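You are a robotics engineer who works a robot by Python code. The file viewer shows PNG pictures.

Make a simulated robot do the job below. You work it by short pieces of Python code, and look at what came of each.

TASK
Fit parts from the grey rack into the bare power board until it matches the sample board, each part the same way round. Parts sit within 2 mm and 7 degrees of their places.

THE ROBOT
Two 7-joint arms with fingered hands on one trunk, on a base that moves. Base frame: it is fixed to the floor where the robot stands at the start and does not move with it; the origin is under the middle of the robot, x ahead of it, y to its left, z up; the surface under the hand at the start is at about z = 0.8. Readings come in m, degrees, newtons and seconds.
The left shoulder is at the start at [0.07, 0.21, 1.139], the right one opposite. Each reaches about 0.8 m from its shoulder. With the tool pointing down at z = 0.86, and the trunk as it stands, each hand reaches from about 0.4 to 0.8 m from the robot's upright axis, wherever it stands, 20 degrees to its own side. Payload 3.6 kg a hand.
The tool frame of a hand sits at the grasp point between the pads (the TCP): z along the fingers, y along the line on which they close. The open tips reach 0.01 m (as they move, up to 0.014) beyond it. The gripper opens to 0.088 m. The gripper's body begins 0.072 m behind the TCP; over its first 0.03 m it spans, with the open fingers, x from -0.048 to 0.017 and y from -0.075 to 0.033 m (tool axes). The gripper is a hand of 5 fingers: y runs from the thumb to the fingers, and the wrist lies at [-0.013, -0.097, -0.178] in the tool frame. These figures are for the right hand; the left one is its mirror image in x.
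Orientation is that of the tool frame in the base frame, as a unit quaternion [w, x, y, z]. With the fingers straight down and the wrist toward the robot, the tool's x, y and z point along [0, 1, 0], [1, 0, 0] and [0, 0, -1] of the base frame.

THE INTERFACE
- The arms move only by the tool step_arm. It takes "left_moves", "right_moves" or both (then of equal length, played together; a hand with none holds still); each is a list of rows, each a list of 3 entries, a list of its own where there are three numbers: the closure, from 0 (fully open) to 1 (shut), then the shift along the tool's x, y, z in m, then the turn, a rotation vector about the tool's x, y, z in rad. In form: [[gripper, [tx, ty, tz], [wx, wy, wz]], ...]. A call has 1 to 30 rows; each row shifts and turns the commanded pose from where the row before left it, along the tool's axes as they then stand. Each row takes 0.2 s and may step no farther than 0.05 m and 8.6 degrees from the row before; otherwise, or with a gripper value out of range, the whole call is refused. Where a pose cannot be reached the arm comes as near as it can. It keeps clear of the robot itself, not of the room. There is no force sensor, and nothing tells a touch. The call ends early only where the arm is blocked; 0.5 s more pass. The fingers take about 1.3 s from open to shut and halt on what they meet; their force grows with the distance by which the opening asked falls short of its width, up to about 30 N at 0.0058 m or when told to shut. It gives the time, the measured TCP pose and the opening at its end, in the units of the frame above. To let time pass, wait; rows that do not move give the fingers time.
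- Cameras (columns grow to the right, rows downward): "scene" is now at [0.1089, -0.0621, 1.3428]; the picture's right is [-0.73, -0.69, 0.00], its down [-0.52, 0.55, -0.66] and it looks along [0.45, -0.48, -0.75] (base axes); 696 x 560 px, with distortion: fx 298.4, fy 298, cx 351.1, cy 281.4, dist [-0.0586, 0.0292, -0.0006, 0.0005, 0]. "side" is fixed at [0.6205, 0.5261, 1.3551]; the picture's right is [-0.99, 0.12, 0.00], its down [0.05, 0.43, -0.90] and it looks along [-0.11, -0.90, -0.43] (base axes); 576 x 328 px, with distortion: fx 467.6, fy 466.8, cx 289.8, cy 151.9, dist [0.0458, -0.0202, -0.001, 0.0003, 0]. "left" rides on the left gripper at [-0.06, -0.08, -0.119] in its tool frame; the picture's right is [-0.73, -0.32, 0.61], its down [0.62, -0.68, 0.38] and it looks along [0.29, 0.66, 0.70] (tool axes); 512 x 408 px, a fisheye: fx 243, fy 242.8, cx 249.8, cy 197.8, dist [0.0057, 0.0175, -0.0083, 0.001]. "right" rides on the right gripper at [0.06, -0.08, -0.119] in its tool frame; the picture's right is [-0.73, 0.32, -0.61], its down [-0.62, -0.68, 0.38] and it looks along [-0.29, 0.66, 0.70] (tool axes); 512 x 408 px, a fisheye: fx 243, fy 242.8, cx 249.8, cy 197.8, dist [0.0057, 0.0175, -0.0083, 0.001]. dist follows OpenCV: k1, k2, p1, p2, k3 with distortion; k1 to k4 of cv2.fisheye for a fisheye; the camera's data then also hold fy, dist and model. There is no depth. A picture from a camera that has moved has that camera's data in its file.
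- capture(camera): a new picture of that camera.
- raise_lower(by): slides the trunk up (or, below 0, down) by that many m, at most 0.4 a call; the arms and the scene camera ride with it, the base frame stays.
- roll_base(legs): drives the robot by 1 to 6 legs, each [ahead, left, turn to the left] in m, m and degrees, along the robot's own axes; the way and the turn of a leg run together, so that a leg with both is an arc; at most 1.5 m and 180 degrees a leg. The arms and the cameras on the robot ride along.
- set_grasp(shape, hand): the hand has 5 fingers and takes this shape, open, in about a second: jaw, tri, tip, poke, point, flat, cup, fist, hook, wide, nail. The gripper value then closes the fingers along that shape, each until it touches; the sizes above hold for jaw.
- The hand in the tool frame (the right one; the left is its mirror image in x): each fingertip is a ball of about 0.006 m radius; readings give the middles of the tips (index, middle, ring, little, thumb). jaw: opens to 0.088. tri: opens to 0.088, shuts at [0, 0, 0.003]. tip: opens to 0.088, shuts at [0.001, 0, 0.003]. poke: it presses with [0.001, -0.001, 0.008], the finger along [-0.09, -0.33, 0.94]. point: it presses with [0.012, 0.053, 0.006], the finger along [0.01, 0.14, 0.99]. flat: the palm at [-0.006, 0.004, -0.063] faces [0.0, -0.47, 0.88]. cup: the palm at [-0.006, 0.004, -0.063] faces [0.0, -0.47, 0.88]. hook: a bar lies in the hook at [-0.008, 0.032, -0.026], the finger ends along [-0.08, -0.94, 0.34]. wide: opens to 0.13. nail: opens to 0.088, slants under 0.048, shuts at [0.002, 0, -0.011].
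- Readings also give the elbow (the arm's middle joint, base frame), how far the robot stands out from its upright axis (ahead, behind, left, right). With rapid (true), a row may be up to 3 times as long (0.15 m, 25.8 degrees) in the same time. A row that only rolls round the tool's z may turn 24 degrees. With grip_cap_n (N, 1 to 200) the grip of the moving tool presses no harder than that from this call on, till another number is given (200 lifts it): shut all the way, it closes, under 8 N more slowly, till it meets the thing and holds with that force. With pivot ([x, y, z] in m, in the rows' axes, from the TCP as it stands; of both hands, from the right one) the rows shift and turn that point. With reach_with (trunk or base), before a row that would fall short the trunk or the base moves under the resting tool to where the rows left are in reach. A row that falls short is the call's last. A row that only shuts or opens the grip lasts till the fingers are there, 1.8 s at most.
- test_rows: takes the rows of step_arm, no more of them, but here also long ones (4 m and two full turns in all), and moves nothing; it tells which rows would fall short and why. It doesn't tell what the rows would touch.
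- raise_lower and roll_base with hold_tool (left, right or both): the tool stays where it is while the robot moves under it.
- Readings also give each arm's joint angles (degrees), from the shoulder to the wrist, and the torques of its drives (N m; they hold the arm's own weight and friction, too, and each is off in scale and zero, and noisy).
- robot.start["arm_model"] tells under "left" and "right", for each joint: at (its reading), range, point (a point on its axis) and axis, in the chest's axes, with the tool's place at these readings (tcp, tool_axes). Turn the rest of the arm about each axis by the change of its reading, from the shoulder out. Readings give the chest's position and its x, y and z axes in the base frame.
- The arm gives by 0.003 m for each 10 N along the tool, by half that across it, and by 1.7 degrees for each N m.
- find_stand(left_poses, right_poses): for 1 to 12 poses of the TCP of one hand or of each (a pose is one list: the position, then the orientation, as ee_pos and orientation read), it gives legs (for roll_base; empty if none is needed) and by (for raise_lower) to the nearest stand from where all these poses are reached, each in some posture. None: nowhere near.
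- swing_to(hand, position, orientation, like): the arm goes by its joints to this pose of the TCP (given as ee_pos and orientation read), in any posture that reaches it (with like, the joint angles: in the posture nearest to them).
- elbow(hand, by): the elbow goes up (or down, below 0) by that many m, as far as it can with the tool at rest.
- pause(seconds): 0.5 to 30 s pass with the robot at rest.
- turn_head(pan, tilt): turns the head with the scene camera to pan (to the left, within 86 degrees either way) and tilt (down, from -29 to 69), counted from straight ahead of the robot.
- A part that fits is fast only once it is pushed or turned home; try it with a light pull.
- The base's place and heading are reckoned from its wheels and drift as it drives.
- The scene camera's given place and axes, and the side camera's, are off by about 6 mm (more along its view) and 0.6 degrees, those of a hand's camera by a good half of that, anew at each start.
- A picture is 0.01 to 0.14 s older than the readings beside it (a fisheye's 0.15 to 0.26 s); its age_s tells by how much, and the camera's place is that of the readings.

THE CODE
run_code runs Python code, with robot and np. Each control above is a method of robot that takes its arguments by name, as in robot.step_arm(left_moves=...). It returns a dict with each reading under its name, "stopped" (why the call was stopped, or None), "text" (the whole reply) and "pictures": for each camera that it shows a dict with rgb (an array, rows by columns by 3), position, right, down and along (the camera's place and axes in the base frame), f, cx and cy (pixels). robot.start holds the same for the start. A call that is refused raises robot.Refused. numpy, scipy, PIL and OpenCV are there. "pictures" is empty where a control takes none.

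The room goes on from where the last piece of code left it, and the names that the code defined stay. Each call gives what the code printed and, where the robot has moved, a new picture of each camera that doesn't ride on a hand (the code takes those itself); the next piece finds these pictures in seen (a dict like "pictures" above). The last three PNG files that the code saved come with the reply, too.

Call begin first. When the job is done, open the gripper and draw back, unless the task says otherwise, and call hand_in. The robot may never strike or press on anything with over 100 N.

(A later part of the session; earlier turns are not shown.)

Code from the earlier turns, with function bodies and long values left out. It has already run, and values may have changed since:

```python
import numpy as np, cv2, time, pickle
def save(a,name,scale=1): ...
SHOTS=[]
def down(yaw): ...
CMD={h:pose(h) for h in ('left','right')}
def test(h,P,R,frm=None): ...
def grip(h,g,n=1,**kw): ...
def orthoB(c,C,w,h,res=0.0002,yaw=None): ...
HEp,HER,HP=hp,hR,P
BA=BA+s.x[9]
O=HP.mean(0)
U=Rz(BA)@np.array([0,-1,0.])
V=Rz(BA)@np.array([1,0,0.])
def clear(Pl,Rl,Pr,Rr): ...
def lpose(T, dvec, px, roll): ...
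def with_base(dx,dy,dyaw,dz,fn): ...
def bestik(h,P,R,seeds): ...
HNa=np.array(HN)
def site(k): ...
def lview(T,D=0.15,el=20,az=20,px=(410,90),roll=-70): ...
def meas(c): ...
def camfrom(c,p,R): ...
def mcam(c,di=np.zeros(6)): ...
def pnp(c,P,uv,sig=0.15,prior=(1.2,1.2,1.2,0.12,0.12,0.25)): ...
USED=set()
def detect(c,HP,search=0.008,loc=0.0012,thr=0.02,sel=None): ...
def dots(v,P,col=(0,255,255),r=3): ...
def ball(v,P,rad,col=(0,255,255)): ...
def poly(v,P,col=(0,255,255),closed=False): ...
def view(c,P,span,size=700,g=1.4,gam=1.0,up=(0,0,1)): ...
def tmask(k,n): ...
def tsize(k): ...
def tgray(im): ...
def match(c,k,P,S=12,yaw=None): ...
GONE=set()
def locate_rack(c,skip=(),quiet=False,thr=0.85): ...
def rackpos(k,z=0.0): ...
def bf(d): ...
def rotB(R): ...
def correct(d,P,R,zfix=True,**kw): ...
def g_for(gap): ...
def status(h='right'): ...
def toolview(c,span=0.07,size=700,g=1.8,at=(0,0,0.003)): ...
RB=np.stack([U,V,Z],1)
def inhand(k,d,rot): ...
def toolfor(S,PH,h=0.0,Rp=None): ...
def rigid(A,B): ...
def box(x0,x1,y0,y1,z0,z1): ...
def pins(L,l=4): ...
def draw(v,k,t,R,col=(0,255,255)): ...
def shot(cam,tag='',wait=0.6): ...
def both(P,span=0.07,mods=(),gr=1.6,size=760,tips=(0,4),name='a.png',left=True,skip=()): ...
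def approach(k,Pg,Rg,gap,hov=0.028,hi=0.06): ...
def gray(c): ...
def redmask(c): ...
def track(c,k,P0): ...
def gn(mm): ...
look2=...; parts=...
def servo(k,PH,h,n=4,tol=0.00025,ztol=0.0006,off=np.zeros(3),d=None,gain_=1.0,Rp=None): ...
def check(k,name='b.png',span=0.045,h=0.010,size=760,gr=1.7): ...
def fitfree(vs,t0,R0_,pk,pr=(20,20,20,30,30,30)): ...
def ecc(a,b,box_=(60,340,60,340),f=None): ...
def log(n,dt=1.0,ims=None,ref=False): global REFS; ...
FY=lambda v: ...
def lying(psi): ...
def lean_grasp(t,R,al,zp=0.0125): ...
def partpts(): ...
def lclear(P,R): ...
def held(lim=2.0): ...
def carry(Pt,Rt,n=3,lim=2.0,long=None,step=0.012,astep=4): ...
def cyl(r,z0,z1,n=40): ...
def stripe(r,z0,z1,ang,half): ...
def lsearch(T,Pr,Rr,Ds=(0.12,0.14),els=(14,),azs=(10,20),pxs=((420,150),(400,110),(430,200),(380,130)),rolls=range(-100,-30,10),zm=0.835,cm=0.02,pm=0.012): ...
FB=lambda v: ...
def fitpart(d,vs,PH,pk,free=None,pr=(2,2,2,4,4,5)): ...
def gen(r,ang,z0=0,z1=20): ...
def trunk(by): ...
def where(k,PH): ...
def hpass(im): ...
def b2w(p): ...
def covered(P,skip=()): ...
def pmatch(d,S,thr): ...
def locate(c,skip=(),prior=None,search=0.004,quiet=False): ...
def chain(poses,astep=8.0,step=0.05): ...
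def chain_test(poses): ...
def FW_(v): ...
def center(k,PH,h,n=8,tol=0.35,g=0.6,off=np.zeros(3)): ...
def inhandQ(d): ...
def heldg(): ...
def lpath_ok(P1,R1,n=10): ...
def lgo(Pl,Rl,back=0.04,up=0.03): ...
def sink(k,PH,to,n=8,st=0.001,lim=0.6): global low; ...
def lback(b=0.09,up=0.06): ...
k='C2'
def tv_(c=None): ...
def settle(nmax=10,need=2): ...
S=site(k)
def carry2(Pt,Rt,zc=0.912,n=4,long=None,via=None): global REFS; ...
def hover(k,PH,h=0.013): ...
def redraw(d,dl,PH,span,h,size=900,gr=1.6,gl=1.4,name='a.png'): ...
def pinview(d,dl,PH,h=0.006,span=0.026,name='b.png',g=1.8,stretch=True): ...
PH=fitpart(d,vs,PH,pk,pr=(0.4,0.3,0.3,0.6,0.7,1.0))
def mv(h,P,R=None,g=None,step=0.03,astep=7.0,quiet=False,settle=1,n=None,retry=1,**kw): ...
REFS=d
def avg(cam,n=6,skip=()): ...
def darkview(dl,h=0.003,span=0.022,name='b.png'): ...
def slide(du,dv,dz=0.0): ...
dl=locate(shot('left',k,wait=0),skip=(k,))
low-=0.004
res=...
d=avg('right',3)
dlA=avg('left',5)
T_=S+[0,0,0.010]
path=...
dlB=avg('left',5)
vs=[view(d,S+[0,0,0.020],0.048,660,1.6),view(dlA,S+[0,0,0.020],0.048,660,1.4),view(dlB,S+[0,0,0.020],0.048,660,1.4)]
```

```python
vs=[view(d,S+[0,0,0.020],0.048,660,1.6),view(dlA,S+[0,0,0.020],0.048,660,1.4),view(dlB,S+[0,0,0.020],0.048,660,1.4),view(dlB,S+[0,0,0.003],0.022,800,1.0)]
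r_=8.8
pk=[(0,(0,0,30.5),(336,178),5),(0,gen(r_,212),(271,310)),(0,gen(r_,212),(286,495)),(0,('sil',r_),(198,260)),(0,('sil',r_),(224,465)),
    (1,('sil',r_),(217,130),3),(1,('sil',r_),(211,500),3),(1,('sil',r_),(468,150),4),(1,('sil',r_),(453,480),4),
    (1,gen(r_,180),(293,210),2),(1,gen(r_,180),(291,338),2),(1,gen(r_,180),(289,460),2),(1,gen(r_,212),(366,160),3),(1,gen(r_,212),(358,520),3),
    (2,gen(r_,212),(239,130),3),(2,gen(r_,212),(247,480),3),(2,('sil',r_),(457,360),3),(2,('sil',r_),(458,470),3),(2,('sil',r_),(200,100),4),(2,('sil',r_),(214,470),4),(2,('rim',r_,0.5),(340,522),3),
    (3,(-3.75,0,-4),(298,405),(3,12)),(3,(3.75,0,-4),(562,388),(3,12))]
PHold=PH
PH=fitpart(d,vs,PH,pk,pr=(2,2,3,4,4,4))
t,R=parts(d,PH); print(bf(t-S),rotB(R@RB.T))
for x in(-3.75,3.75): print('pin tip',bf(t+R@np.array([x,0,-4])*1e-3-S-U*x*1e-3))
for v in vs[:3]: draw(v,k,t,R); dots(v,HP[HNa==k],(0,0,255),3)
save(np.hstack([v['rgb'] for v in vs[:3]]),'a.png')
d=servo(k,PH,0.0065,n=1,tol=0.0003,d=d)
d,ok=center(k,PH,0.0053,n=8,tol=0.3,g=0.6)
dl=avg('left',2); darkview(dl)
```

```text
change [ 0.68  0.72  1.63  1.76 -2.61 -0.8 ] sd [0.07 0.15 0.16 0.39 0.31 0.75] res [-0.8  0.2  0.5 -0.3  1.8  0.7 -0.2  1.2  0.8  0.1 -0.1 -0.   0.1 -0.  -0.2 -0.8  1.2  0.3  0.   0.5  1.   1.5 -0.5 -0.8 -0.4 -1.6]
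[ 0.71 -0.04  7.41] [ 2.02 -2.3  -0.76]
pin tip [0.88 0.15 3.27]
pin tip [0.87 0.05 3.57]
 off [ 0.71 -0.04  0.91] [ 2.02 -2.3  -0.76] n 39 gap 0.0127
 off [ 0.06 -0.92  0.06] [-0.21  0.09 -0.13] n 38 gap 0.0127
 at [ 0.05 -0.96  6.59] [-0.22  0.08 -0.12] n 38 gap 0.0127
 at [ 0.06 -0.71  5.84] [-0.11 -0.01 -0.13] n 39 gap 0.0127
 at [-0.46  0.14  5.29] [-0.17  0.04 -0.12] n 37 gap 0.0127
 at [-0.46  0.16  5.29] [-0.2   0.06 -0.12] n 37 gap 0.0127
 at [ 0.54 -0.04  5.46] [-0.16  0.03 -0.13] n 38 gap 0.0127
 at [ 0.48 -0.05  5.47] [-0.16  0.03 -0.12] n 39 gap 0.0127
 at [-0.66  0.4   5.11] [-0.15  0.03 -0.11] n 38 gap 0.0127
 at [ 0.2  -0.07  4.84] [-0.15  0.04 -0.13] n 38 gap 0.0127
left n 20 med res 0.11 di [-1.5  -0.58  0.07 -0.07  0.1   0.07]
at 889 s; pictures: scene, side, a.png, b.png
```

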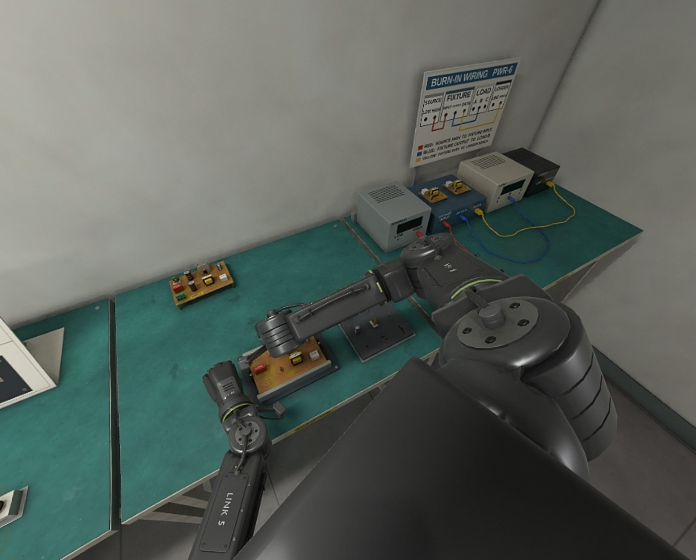

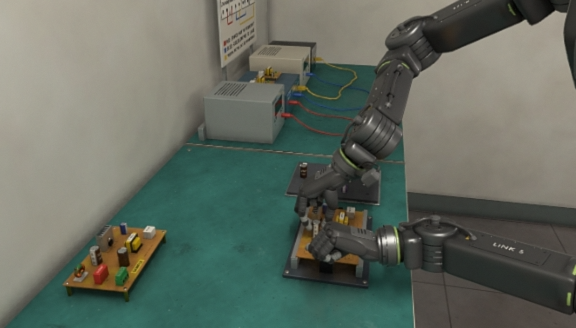

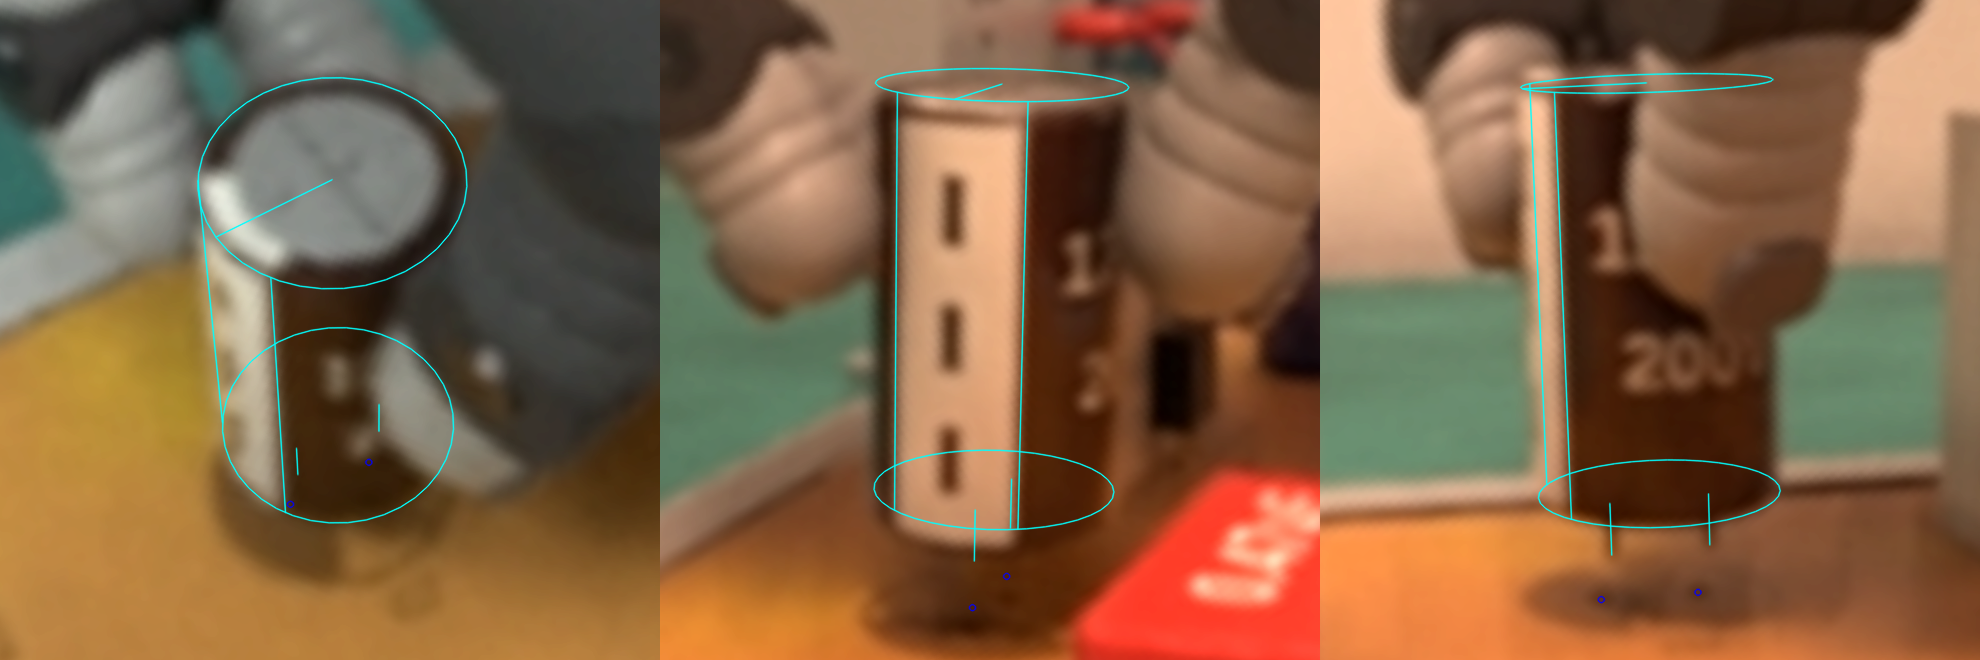

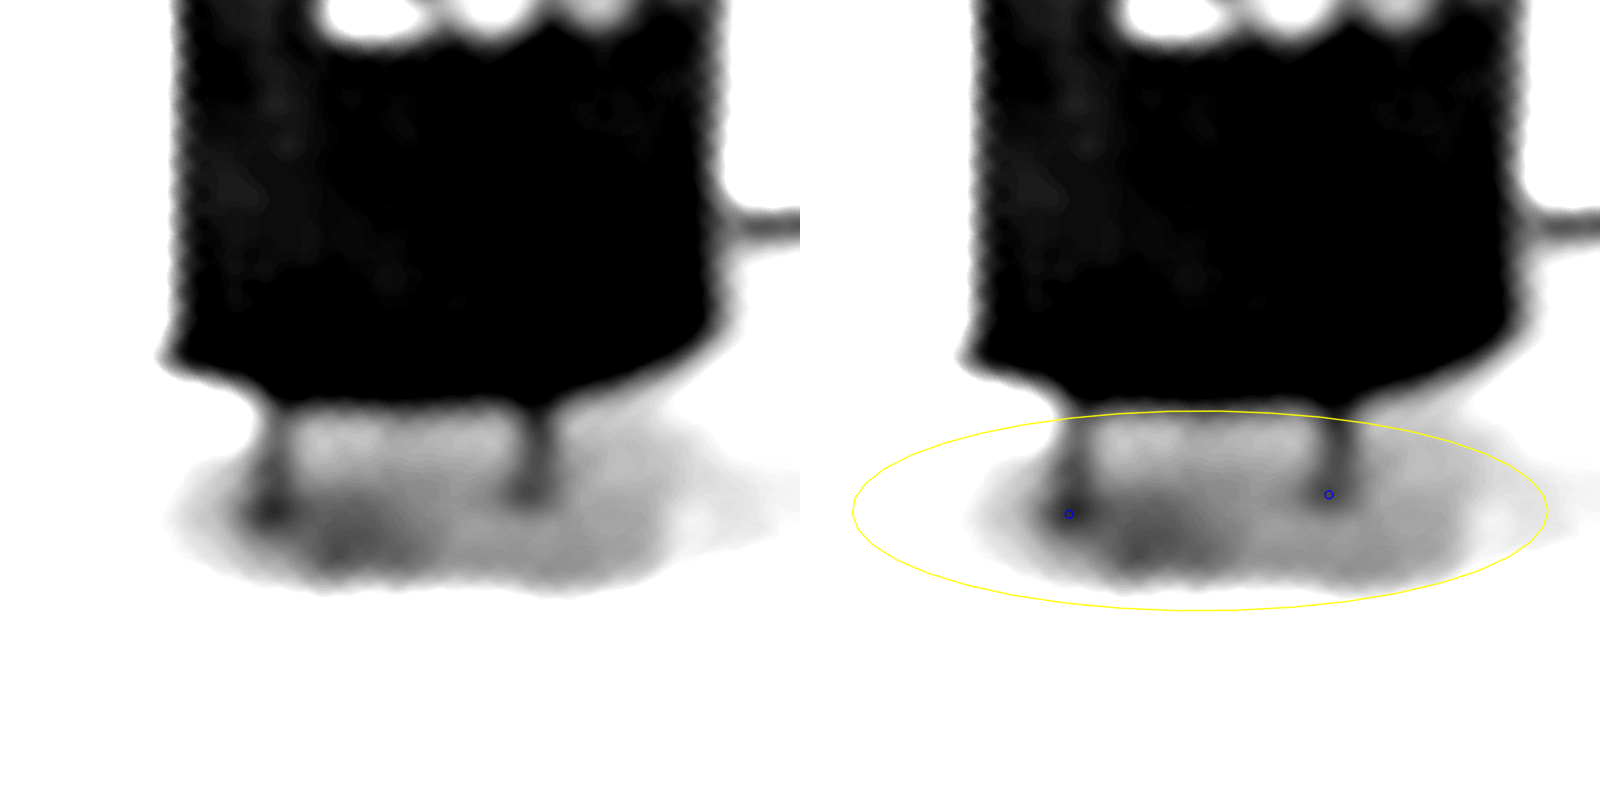

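```python
REFS=d
d,e=sink(k,PH,2.6,n=4,lim=0.3)
d,dl,vs=look2(k,PH,span=0.048,h=0.017,size=700,gr=1.6,gl=1.4)
```

```text
part [0.2  0.22 3.91] [-0.22  0.06 -0.12] n 39 gap 0.0127 slip (array([0., 0.]), 0.0)
 part [-0.18 -0.39  3.03] [-0.14  0.05 -0.11] n 38 gap 0.0127 slip (array([-0.01, -0.02]), -0.0)
 part [-0.12 -0.04  2.31] [-0.11  0.08 -0.11] n 38 gap 0.0127 slip (array([-0.01, -0.02]), -0.0)
right n 38 med res 0.1 di [-0.47 -0.69 -1.04 -0.04 -0.15  0.1 ]
left n 18 med res 0.13 di [-1.26 -0.91  0.85 -0.06  0.04  0.03]
part at [-0.19 -0.1   2.25] rot [-0.14  0.04 -0.11] gap 0.0127
at 893 s; pictures: scene, side, a.png
```

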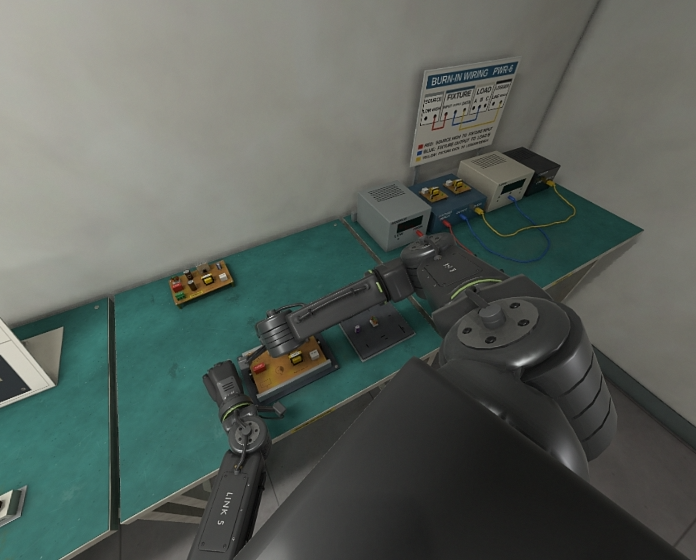

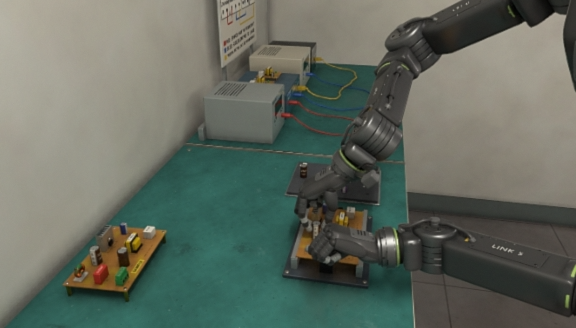

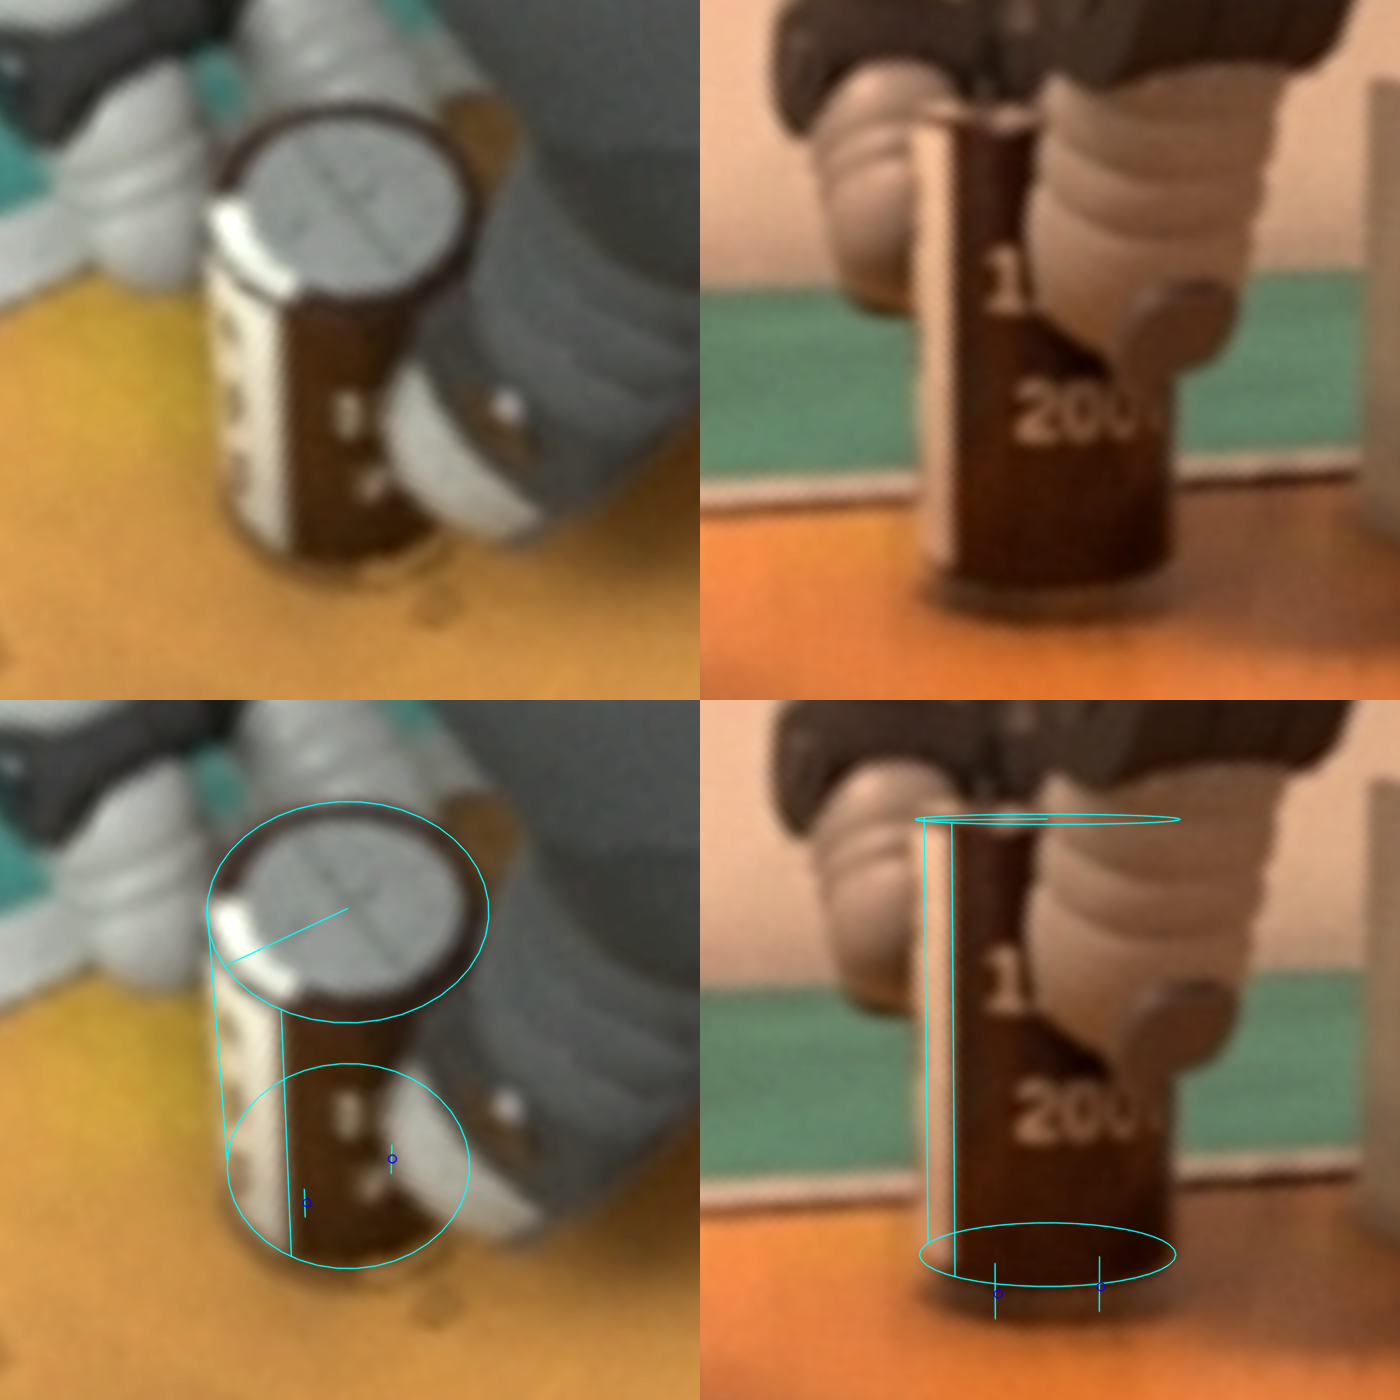

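```python
d,e=sink(k,PH,-0.6,n=5,lim=0.45)
print(low)
if e[2]<0.3:
    grip('right',gn(28),2)
    mv('right',CMD['right'][0]+[0,0,0.022],CMD['right'][1],step=0.006,quiet=True)
    trunk(low); low=0
    d,dl,vs=check(k,span=0.05,h=0.016,gr=1.5)
    USED.add(k)
```

```text
part [-0.14  0.16  1.27] [-0.15  0.08 -0.11] n 37 gap 0.0127 slip (array([-0.01, -0.02]), -0.0)
 part [ 0.23 -0.13 -0.23] [-0.18  0.06 -0.1 ] n 37 gap 0.0127 slip (array([-0.02, -0.04]), -0.0)
 part [ 0.21  0.21 -0.8 ] [-0.13  0.07 -0.11] n 38 gap 0.0127 slip (array([-0.07, -0.24]), 0.1)
0.005
right n 39 med res 0.09 di [ 0.28 -1.17 -1.38 -0.02 -0.09  0.06]
left n 18 med res 0.12 di [-1.34 -0.28  0.85 -0.04  0.09 -0.03]
at 901 s; pictures: scene, side, b.png
```

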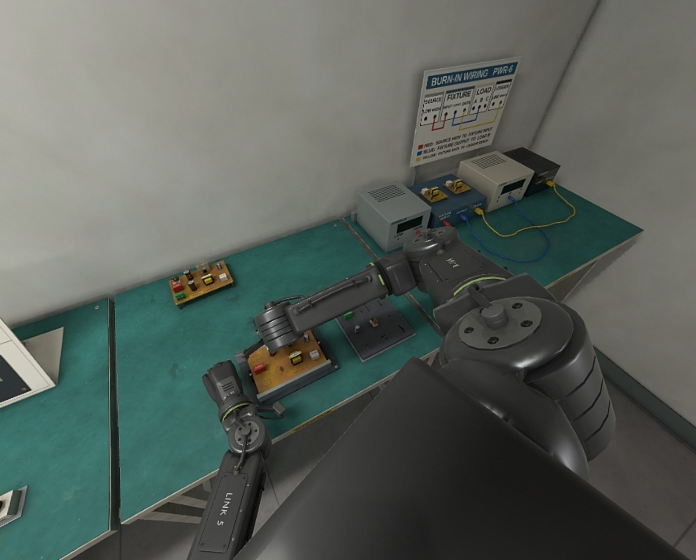

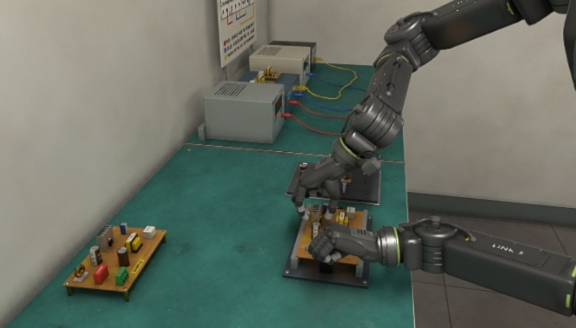

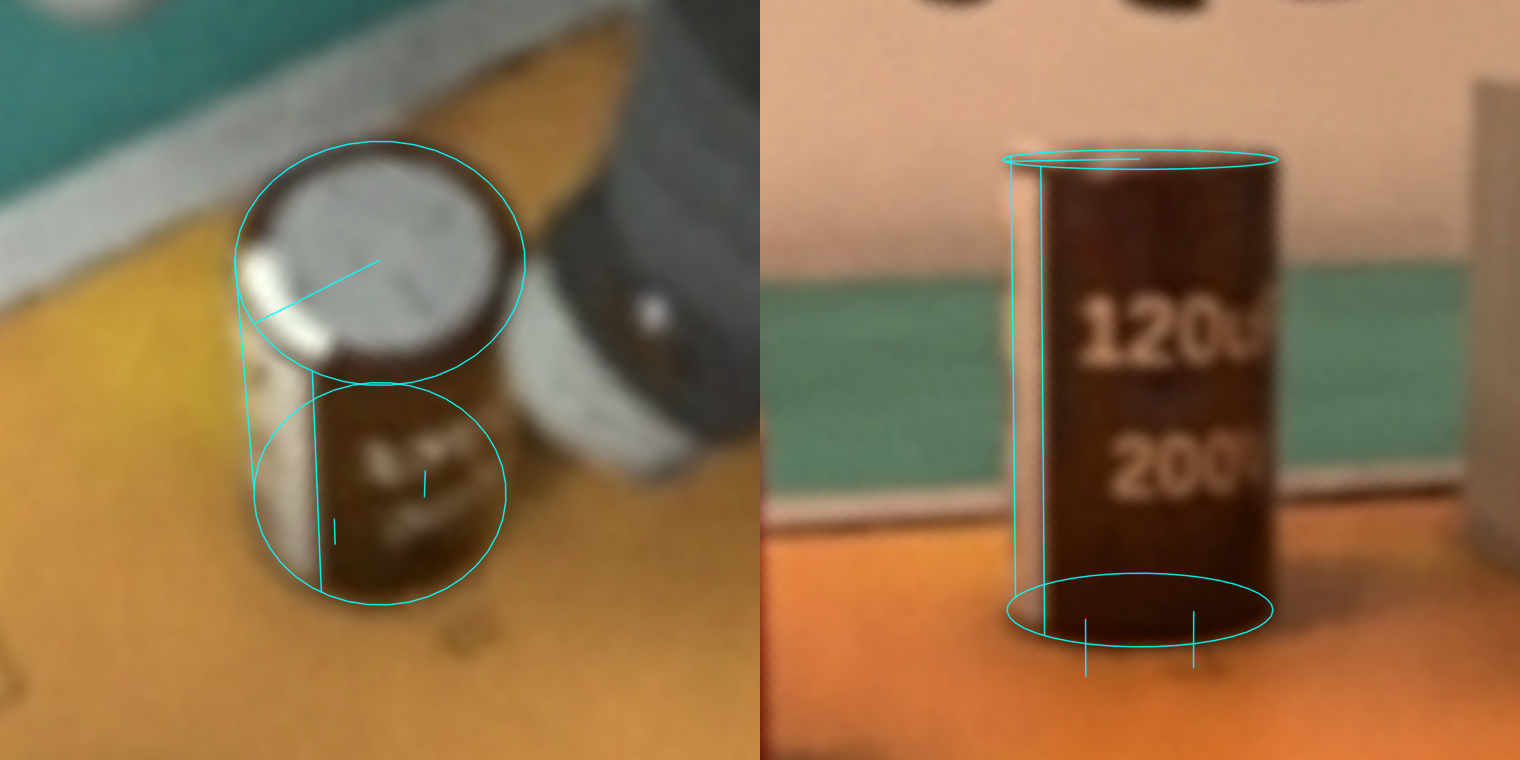

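```python
mv('right',CMD['right'][0]+[0,0,0.04],CMD['right'][1],quiet=True)
Pl,Rl=CMD['left']; P_=Pl-V*0.05-U*0.04+[0,0,0.01]; print(lpath_ok(P_,Rl)); test('left',P_,Rl); mv('left',P_,Rl)
Rq=down(BA+90); p0,r0=CMD['right']
chain_test([(rackpos('A',0.11),Rq),(rackpos('A',0.062)-Rq@np.array([0.06,-0.08,0]),Rq),(rackpos('A',0.03),Rq)])
mv('right',rackpos('A',0.11),Rq)
VA=[]
for off,h in [((0.05,-0.07),0.07),((0,0),0.062)]:
    P=rackpos('A',h)-Rq@np.array([off[0],off[1],0]); print(P,bf(P-O))
    mv('right',P,Rq,quiet=True)
    VA.append(locate_rack(shot('right','A')))
ims=[view(d,rackpos('A',0.016),0.045,500,1.8)['rgb'] for d in VA]
for d in VA:
    im=np.ascontiguousarray(np.clip(orthoB(d,rackpos('A',0.0305),0.025,0.025,res=0.00005)*1.5,0,255).astype(np.uint8))
    cv2.circle(im,(250,250),178,(0,255,255),1); cv2.drawMarker(im,(250,250),(255,0,0),cv2.MARKER_CROSS,14,1)
    for a in (-32,32): cv2.line(im,(250,250),(int(250+200*np.sin(np.radians(a))),int(250-200*np.cos(np.radians(a)))),(0,255,0),1)
    ims.append(im)
save(np.hstack(ims),'a.png')
```

```text
min clear hand/parts/z [0.051 0.033 0.845]
[0.051  0.0326 0.8452]
left cmd [ 0.4819 -0.0205  0.8705] read-cmd mm [-1.3  1.7  1.7] deg [-0.14  0.28 -0.14] gap 0.0805 q [  2   9 -50  91 -80 -39  77]
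6 every row is in reach
right cmd [ 0.4634 -0.4683  0.9203] read-cmd mm [ 0.8  0.5 -0.3] deg [ 0.19 -0.26 -0.42] gap 0.0251 q [  59   70  -84   60  134  -65 -100]
[ 0.5327 -0.4173  0.8803] [179.92 149.64  48.77]
rack ['A', 'P', 'J1', 'KIT'] [0.13 0.08 1.19 0.03] di [ 0.81 -0.39 -0.52 -0.    0.    0.11]
[ 0.4634 -0.4683  0.8723] [249.92  99.64  40.77]
rack ['A', 'P', 'J1', 'KIT'] [0.05 0.09 0.78 0.02] di [ 0.2  -0.92 -0.13 -0.01  0.    0.05]
at 911 s; pictures: scene, side, a.png
```

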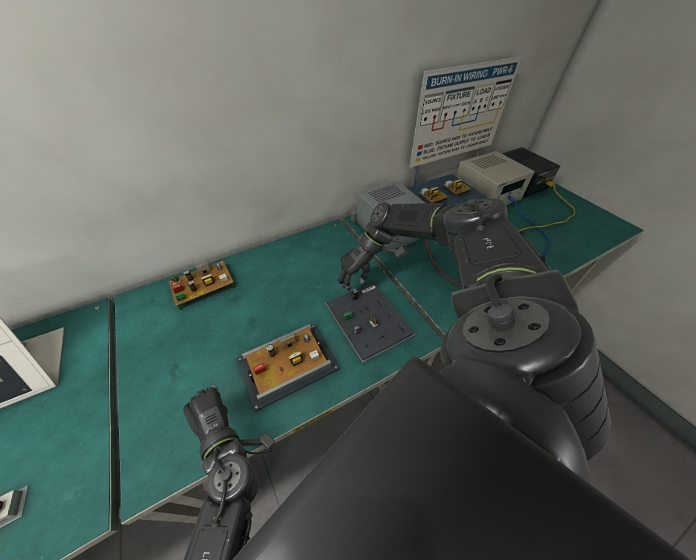

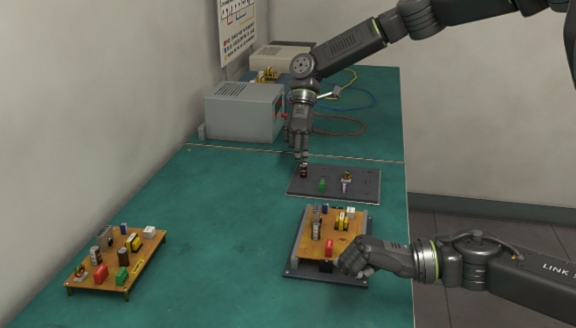

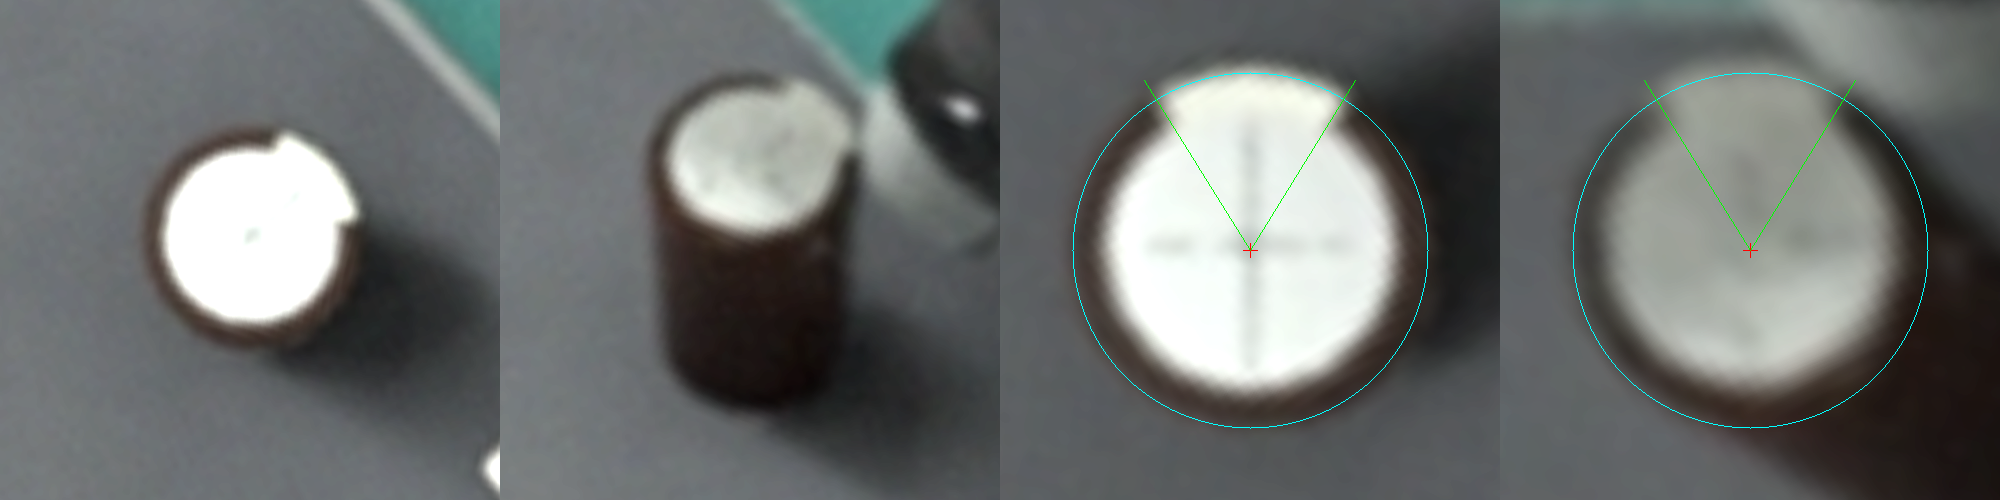

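```python
k='C3'; src='A'; Rg=down(BA+90)
Pg=rackpos(src,0.0255)-Rg[:,1]*0.0007+V*0.0002
d=approach(src,Pg,Rg,0.029,hov=0.024,hi=0.04)
for i in range(2):
    if np.abs(bf(d['P']-Pg)[:2]).max()>0.55:
        correct(d,Pg,Rg,step=0.002); d=locate_rack(shot('right',k)); print('left over',bf(d['P']-Pg),rotB(d['R']@Rg.T))
PH=inhand(src,d,90); t,R=parts(d,PH); dG=d
v=view(d,rackpos(src,0.018),0.06,600,1.8); raw=v['rgb'].copy(); draw(v,k,t,R); save(np.hstack([raw,v['rgb']]),'b.png'); status()
assert np.abs(bf(d['P']-Pg)).max()<1.2
REFS=d; ims=[tv_(d)]
grip('right',gn(22),2); grip('right',gn(15.2),2)
print(settle(8)); ims.append(tv_()); REFS=SHOTS[-1]
mv('right',CMD['right'][0]+[0,0,0.0028],CMD['right'][1],step=0.001,quiet=True)
print(settle(8,3)); ims.append(tv_())
ims.append(np.dstack([ims[1].mean(2),ims[2].mean(2),ims[2].mean(2)]).astype(np.uint8))
save(np.hstack(ims),'a.png')
```

```text
right cmd [ 0.4634 -0.469   0.8758] read-cmd mm [-1.  -1.7 -0.7] deg [ 0.06 -0.36 -0.42] gap 0.0282 q [  54   64  -83   51  136  -64 -107]
rack ['A', 'P', 'J1', 'KIT'] [0.19 0.04 0.88 0.09] di [ 0.14 -1.65 -0.69 -0.01  0.    0.04]
  correct by [ -3.38  -1.01 -17.11] [-0.16 -0.11  0.2 ]
  correct by [ 1.54  0.07 -5.66] [ 0.14  0.15 -0.28]
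rack ['A', 'P', 'J1', 'KIT'] [0.31 0.17 0.84 0.24] di [ 0.42 -1.29 -1.11  0.02  0.01  0.02]
left over [-0.56 -0.12  0.  ] [ 0.04  0.26 -0.24]
  correct by [ 0.56  0.12 -0.  ] [-0.04 -0.26  0.24]
rack ['A', 'P', 'J1', 'KIT'] [0.27 0.21 0.81 0.21] di [-0.13 -1.18 -0.36  0.01  0.01  0.13]
left over [0.73 0.22 0.27] [ 0.06 -0.15  0.15]
  correct by [-0.73 -0.22 -0.27] [-0.06  0.15 -0.15]
rack ['A', 'P', 'J1', 'KIT'] [0.19 0.22 0.86 0.17] di [-0.33 -1.38 -0.56  0.01  0.01  0.18]
left over [ 0.26 -0.33 -0.31] [ 0.02 -0.07  0.16]
gap 0.0282 tips [[7.9, 20.8, 3.9], [-8.4, 22.1, 3.7], [-0.9, -20.6, 3.0]]
922.4 0.013 [[8.6, 13.1, 3.3], [-7.6, 12.7, 3.2], [0.0, -12.2, 3.1]] (array([-0.88, -0.85]), 2.1)
923.4 0.0143 [[8.1, 13.0, 3.9], [-7.7, 13.4, 3.4], [0.9, -12.5, 3.4]] (array([-1.11, -0.79]), 3.7)
924.4 0.0143 [[8.1, 13.0, 3.9], [-7.7, 13.4, 3.4], [0.9, -12.5, 3.4]] (array([-1.1 , -0.76]), 3.6)
925.4 0.0143 [[8.1, 13.0, 3.9], [-7.7, 13.4, 3.4], [0.9, -12.5, 3.4]] (array([-1.09, -0.77]), 3.6)
926.4 0.0143 [[8.1, 13.0, 3.9], [-7.7, 13.4, 3.4], [0.9, -12.5, 3.4]] (array([-1.12, -0.78]), 3.6)
True
928.4 0.0142 [[8.1, 13.0, 3.9], [-7.7, 13.4, 3.4], [0.9, -12.5, 3.4]] (array([-0.04,  0.08]), -0.1)
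929.4 0.0142 [[8.1, 13.0, 3.9], [-7.7, 13.4, 3.4], [0.9, -12.5, 3.4]] (array([-0.04,  0.08]), -0.1)
930.4 0.0142 [[8.1, 13.0, 3.9], [-7.7, 13.4, 3.4], [0.9, -12.5, 3.4]] (array([-0.04,  0.08]), -0.1)
931.4 0.0142 [[8.1, 13.0, 3.9], [-7.7, 13.4, 3.4], [0.9, -12.5, 3.4]] (array([-0.04,  0.08]), -0.1)
True
at 931 s; pictures: scene, side, b.png, a.png
```

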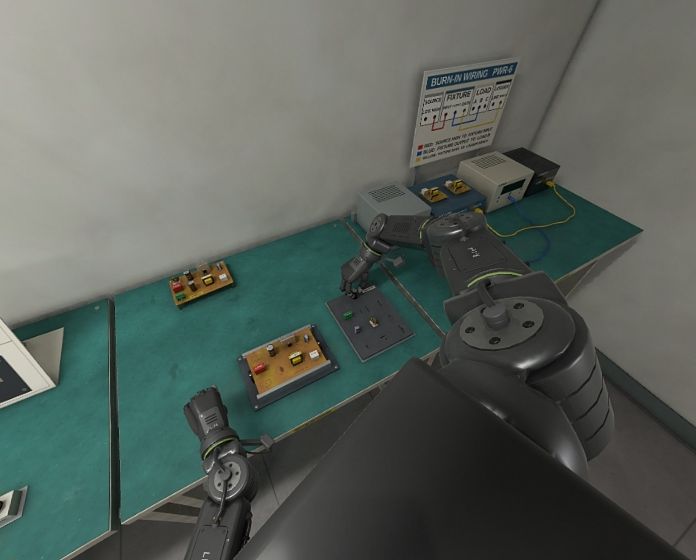

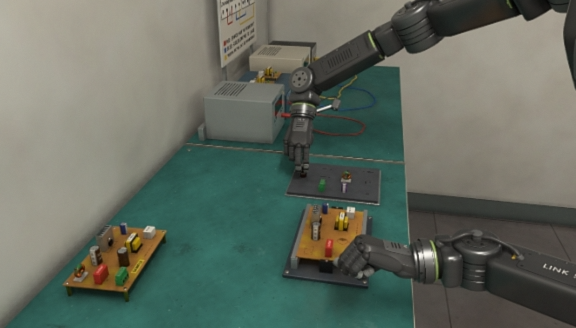

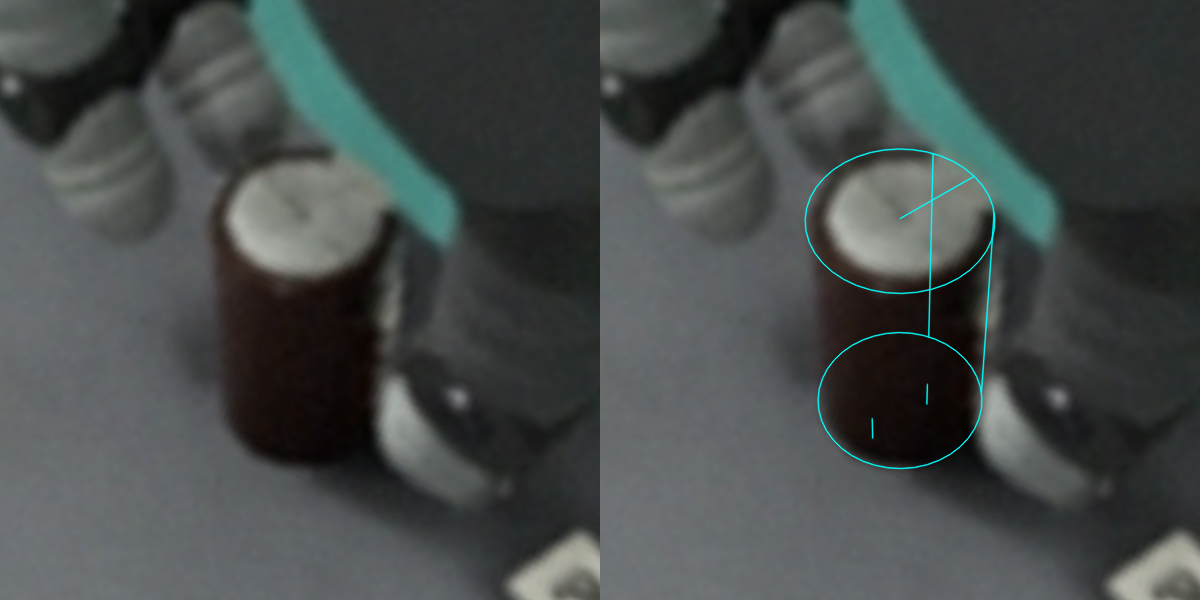

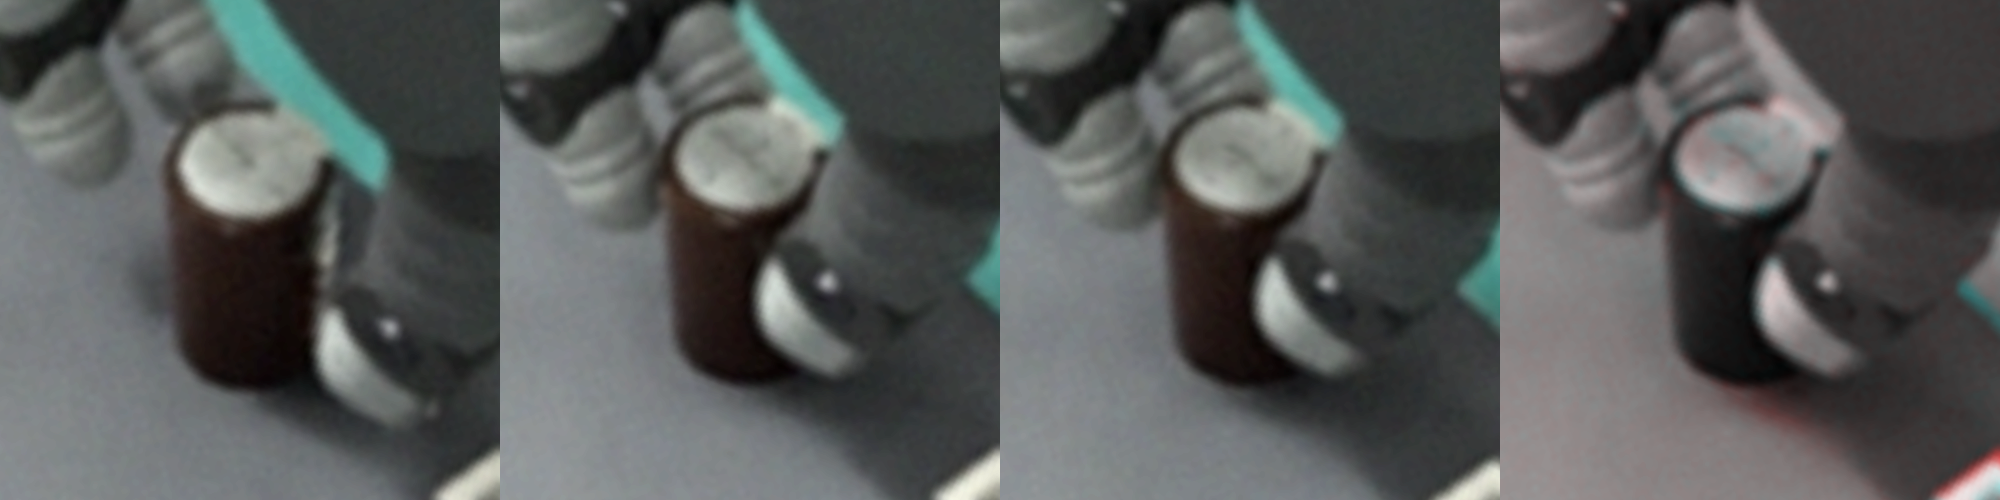

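```python
REFS=SHOTS[-1]; ims=[tv_()]
mv('right',CMD['right'][0]+[0,0,0.004],CMD['right'][1],step=0.001,quiet=True)
ok=settle(6); ims.append(tv_()); e=ecc(REFS,SHOTS[-1])
if ok and np.abs(e[0]).max()<1.0:
    mv('right',CMD['right'][0]+[0,0,0.012],CMD['right'][1],step=0.003,quiet=True)
    settle(5); ims.append(tv_())
save(np.hstack(ims),'a.png')
GONE.add('A')
S=site(k); Pt,Rt=toolfor(S,PH,0.012); print(Pt)
p0,r0=CMD['right']; Pu=p0.copy(); Pu[2]=0.912; Ph=Pt.copy(); Ph[2]=0.912
chain_test([(Pu,r0),((Pu+Ph)/2,down(BA+45)),(Ph,Rt),(Pt-[0,0,0.012],Rt)])
res=lsearch(S+[0,0,0.010],Pt,Rt,Ds=(0.13,0.14),els=(12,),azs=(5,15,25,75,85),pxs=((400,110),),rolls=range(-90,-60,10),cm=0.02,pm=0.014)
for r0_ in res[:30]: print(r0_)
```

```text
933.8 0.0142 [[8.1, 13.0, 3.9], [-7.7, 13.4, 3.4], [0.9, -12.5, 3.4]] (array([ 0.01, -0.01]), 0.0)
934.8 0.0142 [[8.1, 13.0, 3.9], [-7.7, 13.4, 3.4], [0.9, -12.5, 3.4]] (array([ 0.01, -0.02]), 0.0)
935.8 0.0142 [[8.1, 13.0, 3.9], [-7.7, 13.4, 3.4], [0.9, -12.5, 3.4]] (array([ 0.01, -0.02]), 0.1)
938.2 0.0142 [[8.1, 13.0, 3.9], [-7.7, 13.4, 3.4], [0.9, -12.5, 3.4]] (array([ 0.02, -0.05]), 0.1)
939.2 0.0142 [[8.1, 13.0, 3.9], [-7.7, 13.4, 3.4], [0.9, -12.5, 3.4]] (array([ 0.02, -0.05]), 0.0)
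940.2 0.0142 [[8.1, 13.0, 3.9], [-7.7, 13.4, 3.4], [0.9, -12.5, 3.4]] (array([ 0.02, -0.05]), 0.0)
[ 0.4337 -0.1703  0.8687]
6 every row is in reach
(0.13, 12, 75, (400, 110), -80, 0.033, 0.844, 0.028, array([  6.,   4., -56.,  81.,  97.,  45., -97.]), 26)
(0.13, 12, 75, (400, 110), -70, 0.021, 0.846, 0.037, array([   7.,    4.,  -57.,   82.,   93.,   45., -104.]), 26)
(0.13, 12, 85, (400, 110), -80, 0.029, 0.844, 0.022, array([  2.,  -2., -54.,  79.,  92.,  54., -98.]), 21)
(0.14, 12, 25, (400, 110), -70, 0.025, 0.848, 0.033, array([ 35.,   9., -70.,  58.,   4.,  22.,  10.]), 32)
(0.14, 12, 25, (400, 110), -80, 0.036, 0.846, 0.018, array([ 36.,   8., -71.,  55.,   4.,  21.,  20.]), 31)
(0.14, 12, 75, (400, 110), -80, 0.035, 0.846, 0.029, array([  4.,   4., -55.,  83.,  96.,  44., -98.]), 27)
(0.14, 12, 15, (400, 110), -70, 0.024, 0.848, 0.028, array([ 43.,   3., -75.,  43.,  -5.,  36.,  22.]), 25)
(0.14, 12, 85, (400, 110), -80, 0.028, 0.846, 0.026, array([ -0.,  -1., -54.,  81.,  91.,  54., -98.]), 22)
at 940 s; pictures: scene, side, a.png
```

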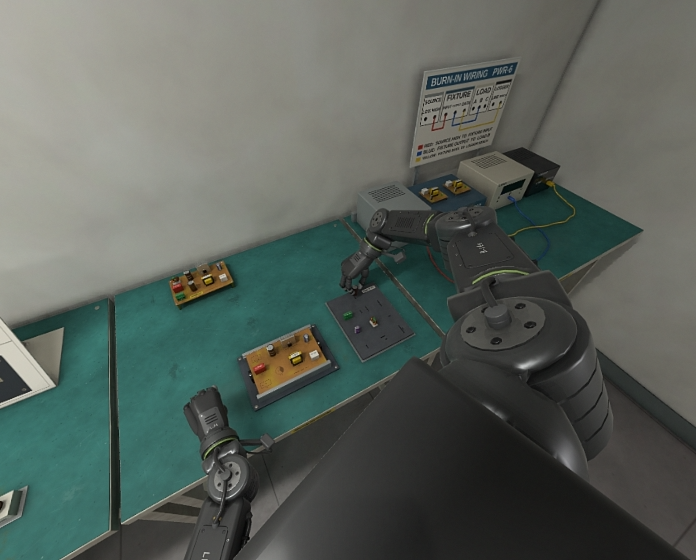

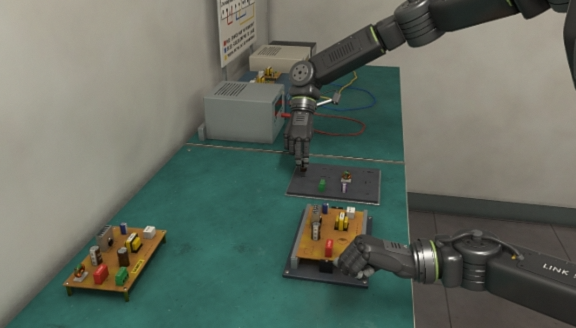

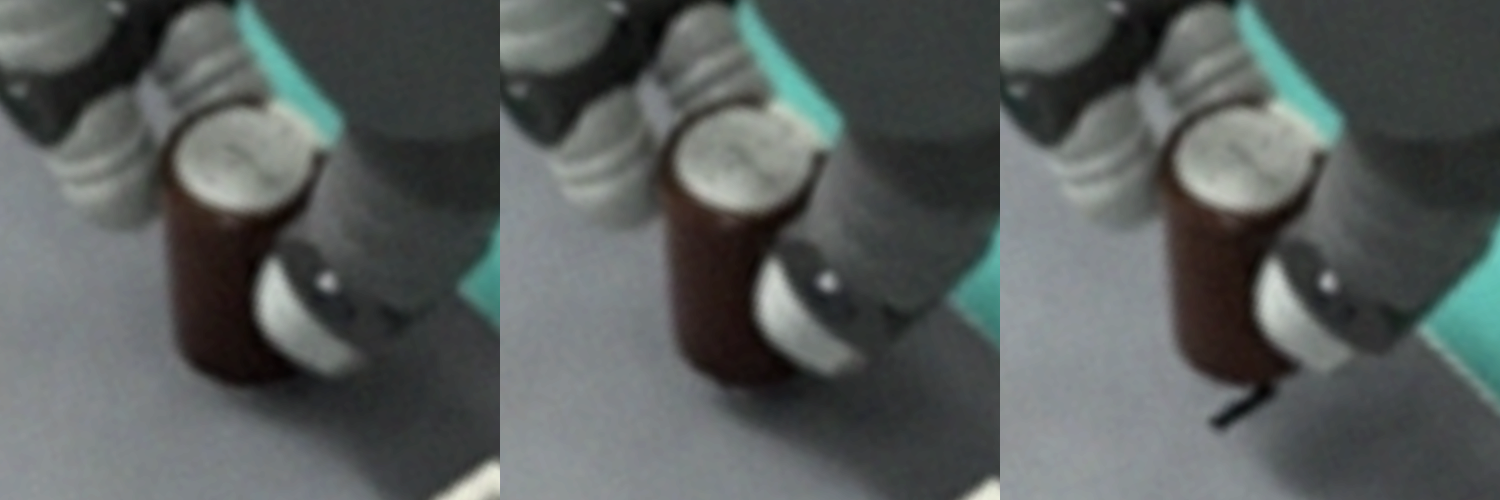

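```python
REFS=SHOTS[-1]
carry2(Pt,Rt,n=5)
hover(k,PH,0.011)
T_=S+[0,0,0.010]
def lseq(path):
    for P_,R_ in path:
        m=lpath_ok(P_,R_); assert m[0]>0.015 and m[1]>0.01
        mv('left',P_,R_,step=0.015,astep=5,quiet=True)
lseq([lview(T_,0.16,15,60,(400,110),-75),lview(T_,0.16,15,40,(400,110),-75),lview(T_,0.14,12,20,(400,110),-70)])
dlA=avg('left',4)
lseq([lview(T_,0.15,15,40,(400,110),-75),lview(T_,0.15,15,60,(400,110),-75),lview(T_,0.135,12,80,(400,110),-80)])
dlB=avg('left',4); d=avg('right',3)
t,R=parts(d,PH); print(bf(t-S),rotB(R@RB.T))
vs=[view(d,S+[0,0,0.021],0.05,660,1.6),view(dlA,S+[0,0,0.021],0.05,660,1.4),view(dlB,S+[0,0,0.021],0.05,660,1.4)]
raw=np.hstack([v['rgb'] for v in vs])
for v in vs: draw(v,k,t,R); dots(v,HP[HNa==k],(0,0,255),3)
save(np.vstack([raw,np.hstack([v['rgb'] for v in vs])]),'a.png')
def dk(dl,h=0.005,span=0.022):
    v=view(dl,S+[0,0,h],span,800,1.0); a=v['rgb'].astype(float).mean(2); lo,hi=np.percentile(a[250:620,150:650],[2,90])
    g=np.clip((a-lo)/(hi-lo)*210+20,0,255).astype(np.uint8); v['rgb']=np.dstack([g]*3).copy(); dots(v,HP[HNa==k],(0,0,255),4); return v
vs+=[dk(dlA),dk(dlB)]; save(np.hstack([v['rgb'] for v in vs[3:]]),'b.png')
```

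```text
clear of left 0.082
  held? 0.0142 [[8.1, 13.0, 3.9], [-7.7, 13.4, 3.4], [0.9, -12.5, 3.4]] (array([0.01, 0.04]), -0.2)
  held? 0.0142 [[8.1, 13.0, 3.9], [-7.7, 13.4, 3.4], [0.9, -12.5, 3.4]] (array([-0.1 ,  0.21]), 0.0)
  held? 0.0139 [[8.1, 13.0, 3.9], [-7.7, 13.4, 3.4], [0.1, -12.5, 2.7]] (array([0.06, 0.19]), -1.0)
  held? 0.0134 [[8.1, 13.0, 3.9], [-7.7, 13.4, 3.4], [0.1, -12.5, 2.7]] (array([0.29, 0.19]), -0.7)
Traceback (most recent call last):
  File "code133", line 2, in <module>
    carry2(Pt,Rt,n=5)
    ~~~~~~^^^^^^^^^^^
  File "code115", line 12, in carry2
    save(np.hstack(ims),'c.png'); raise RuntimeError('gap changed')
                                  ^^^^^^^^^^^^^^^^^^^^^^^^^^^^^^^^^
RuntimeError: gap changed
at 950 s; pictures: scene, side, c.png
```

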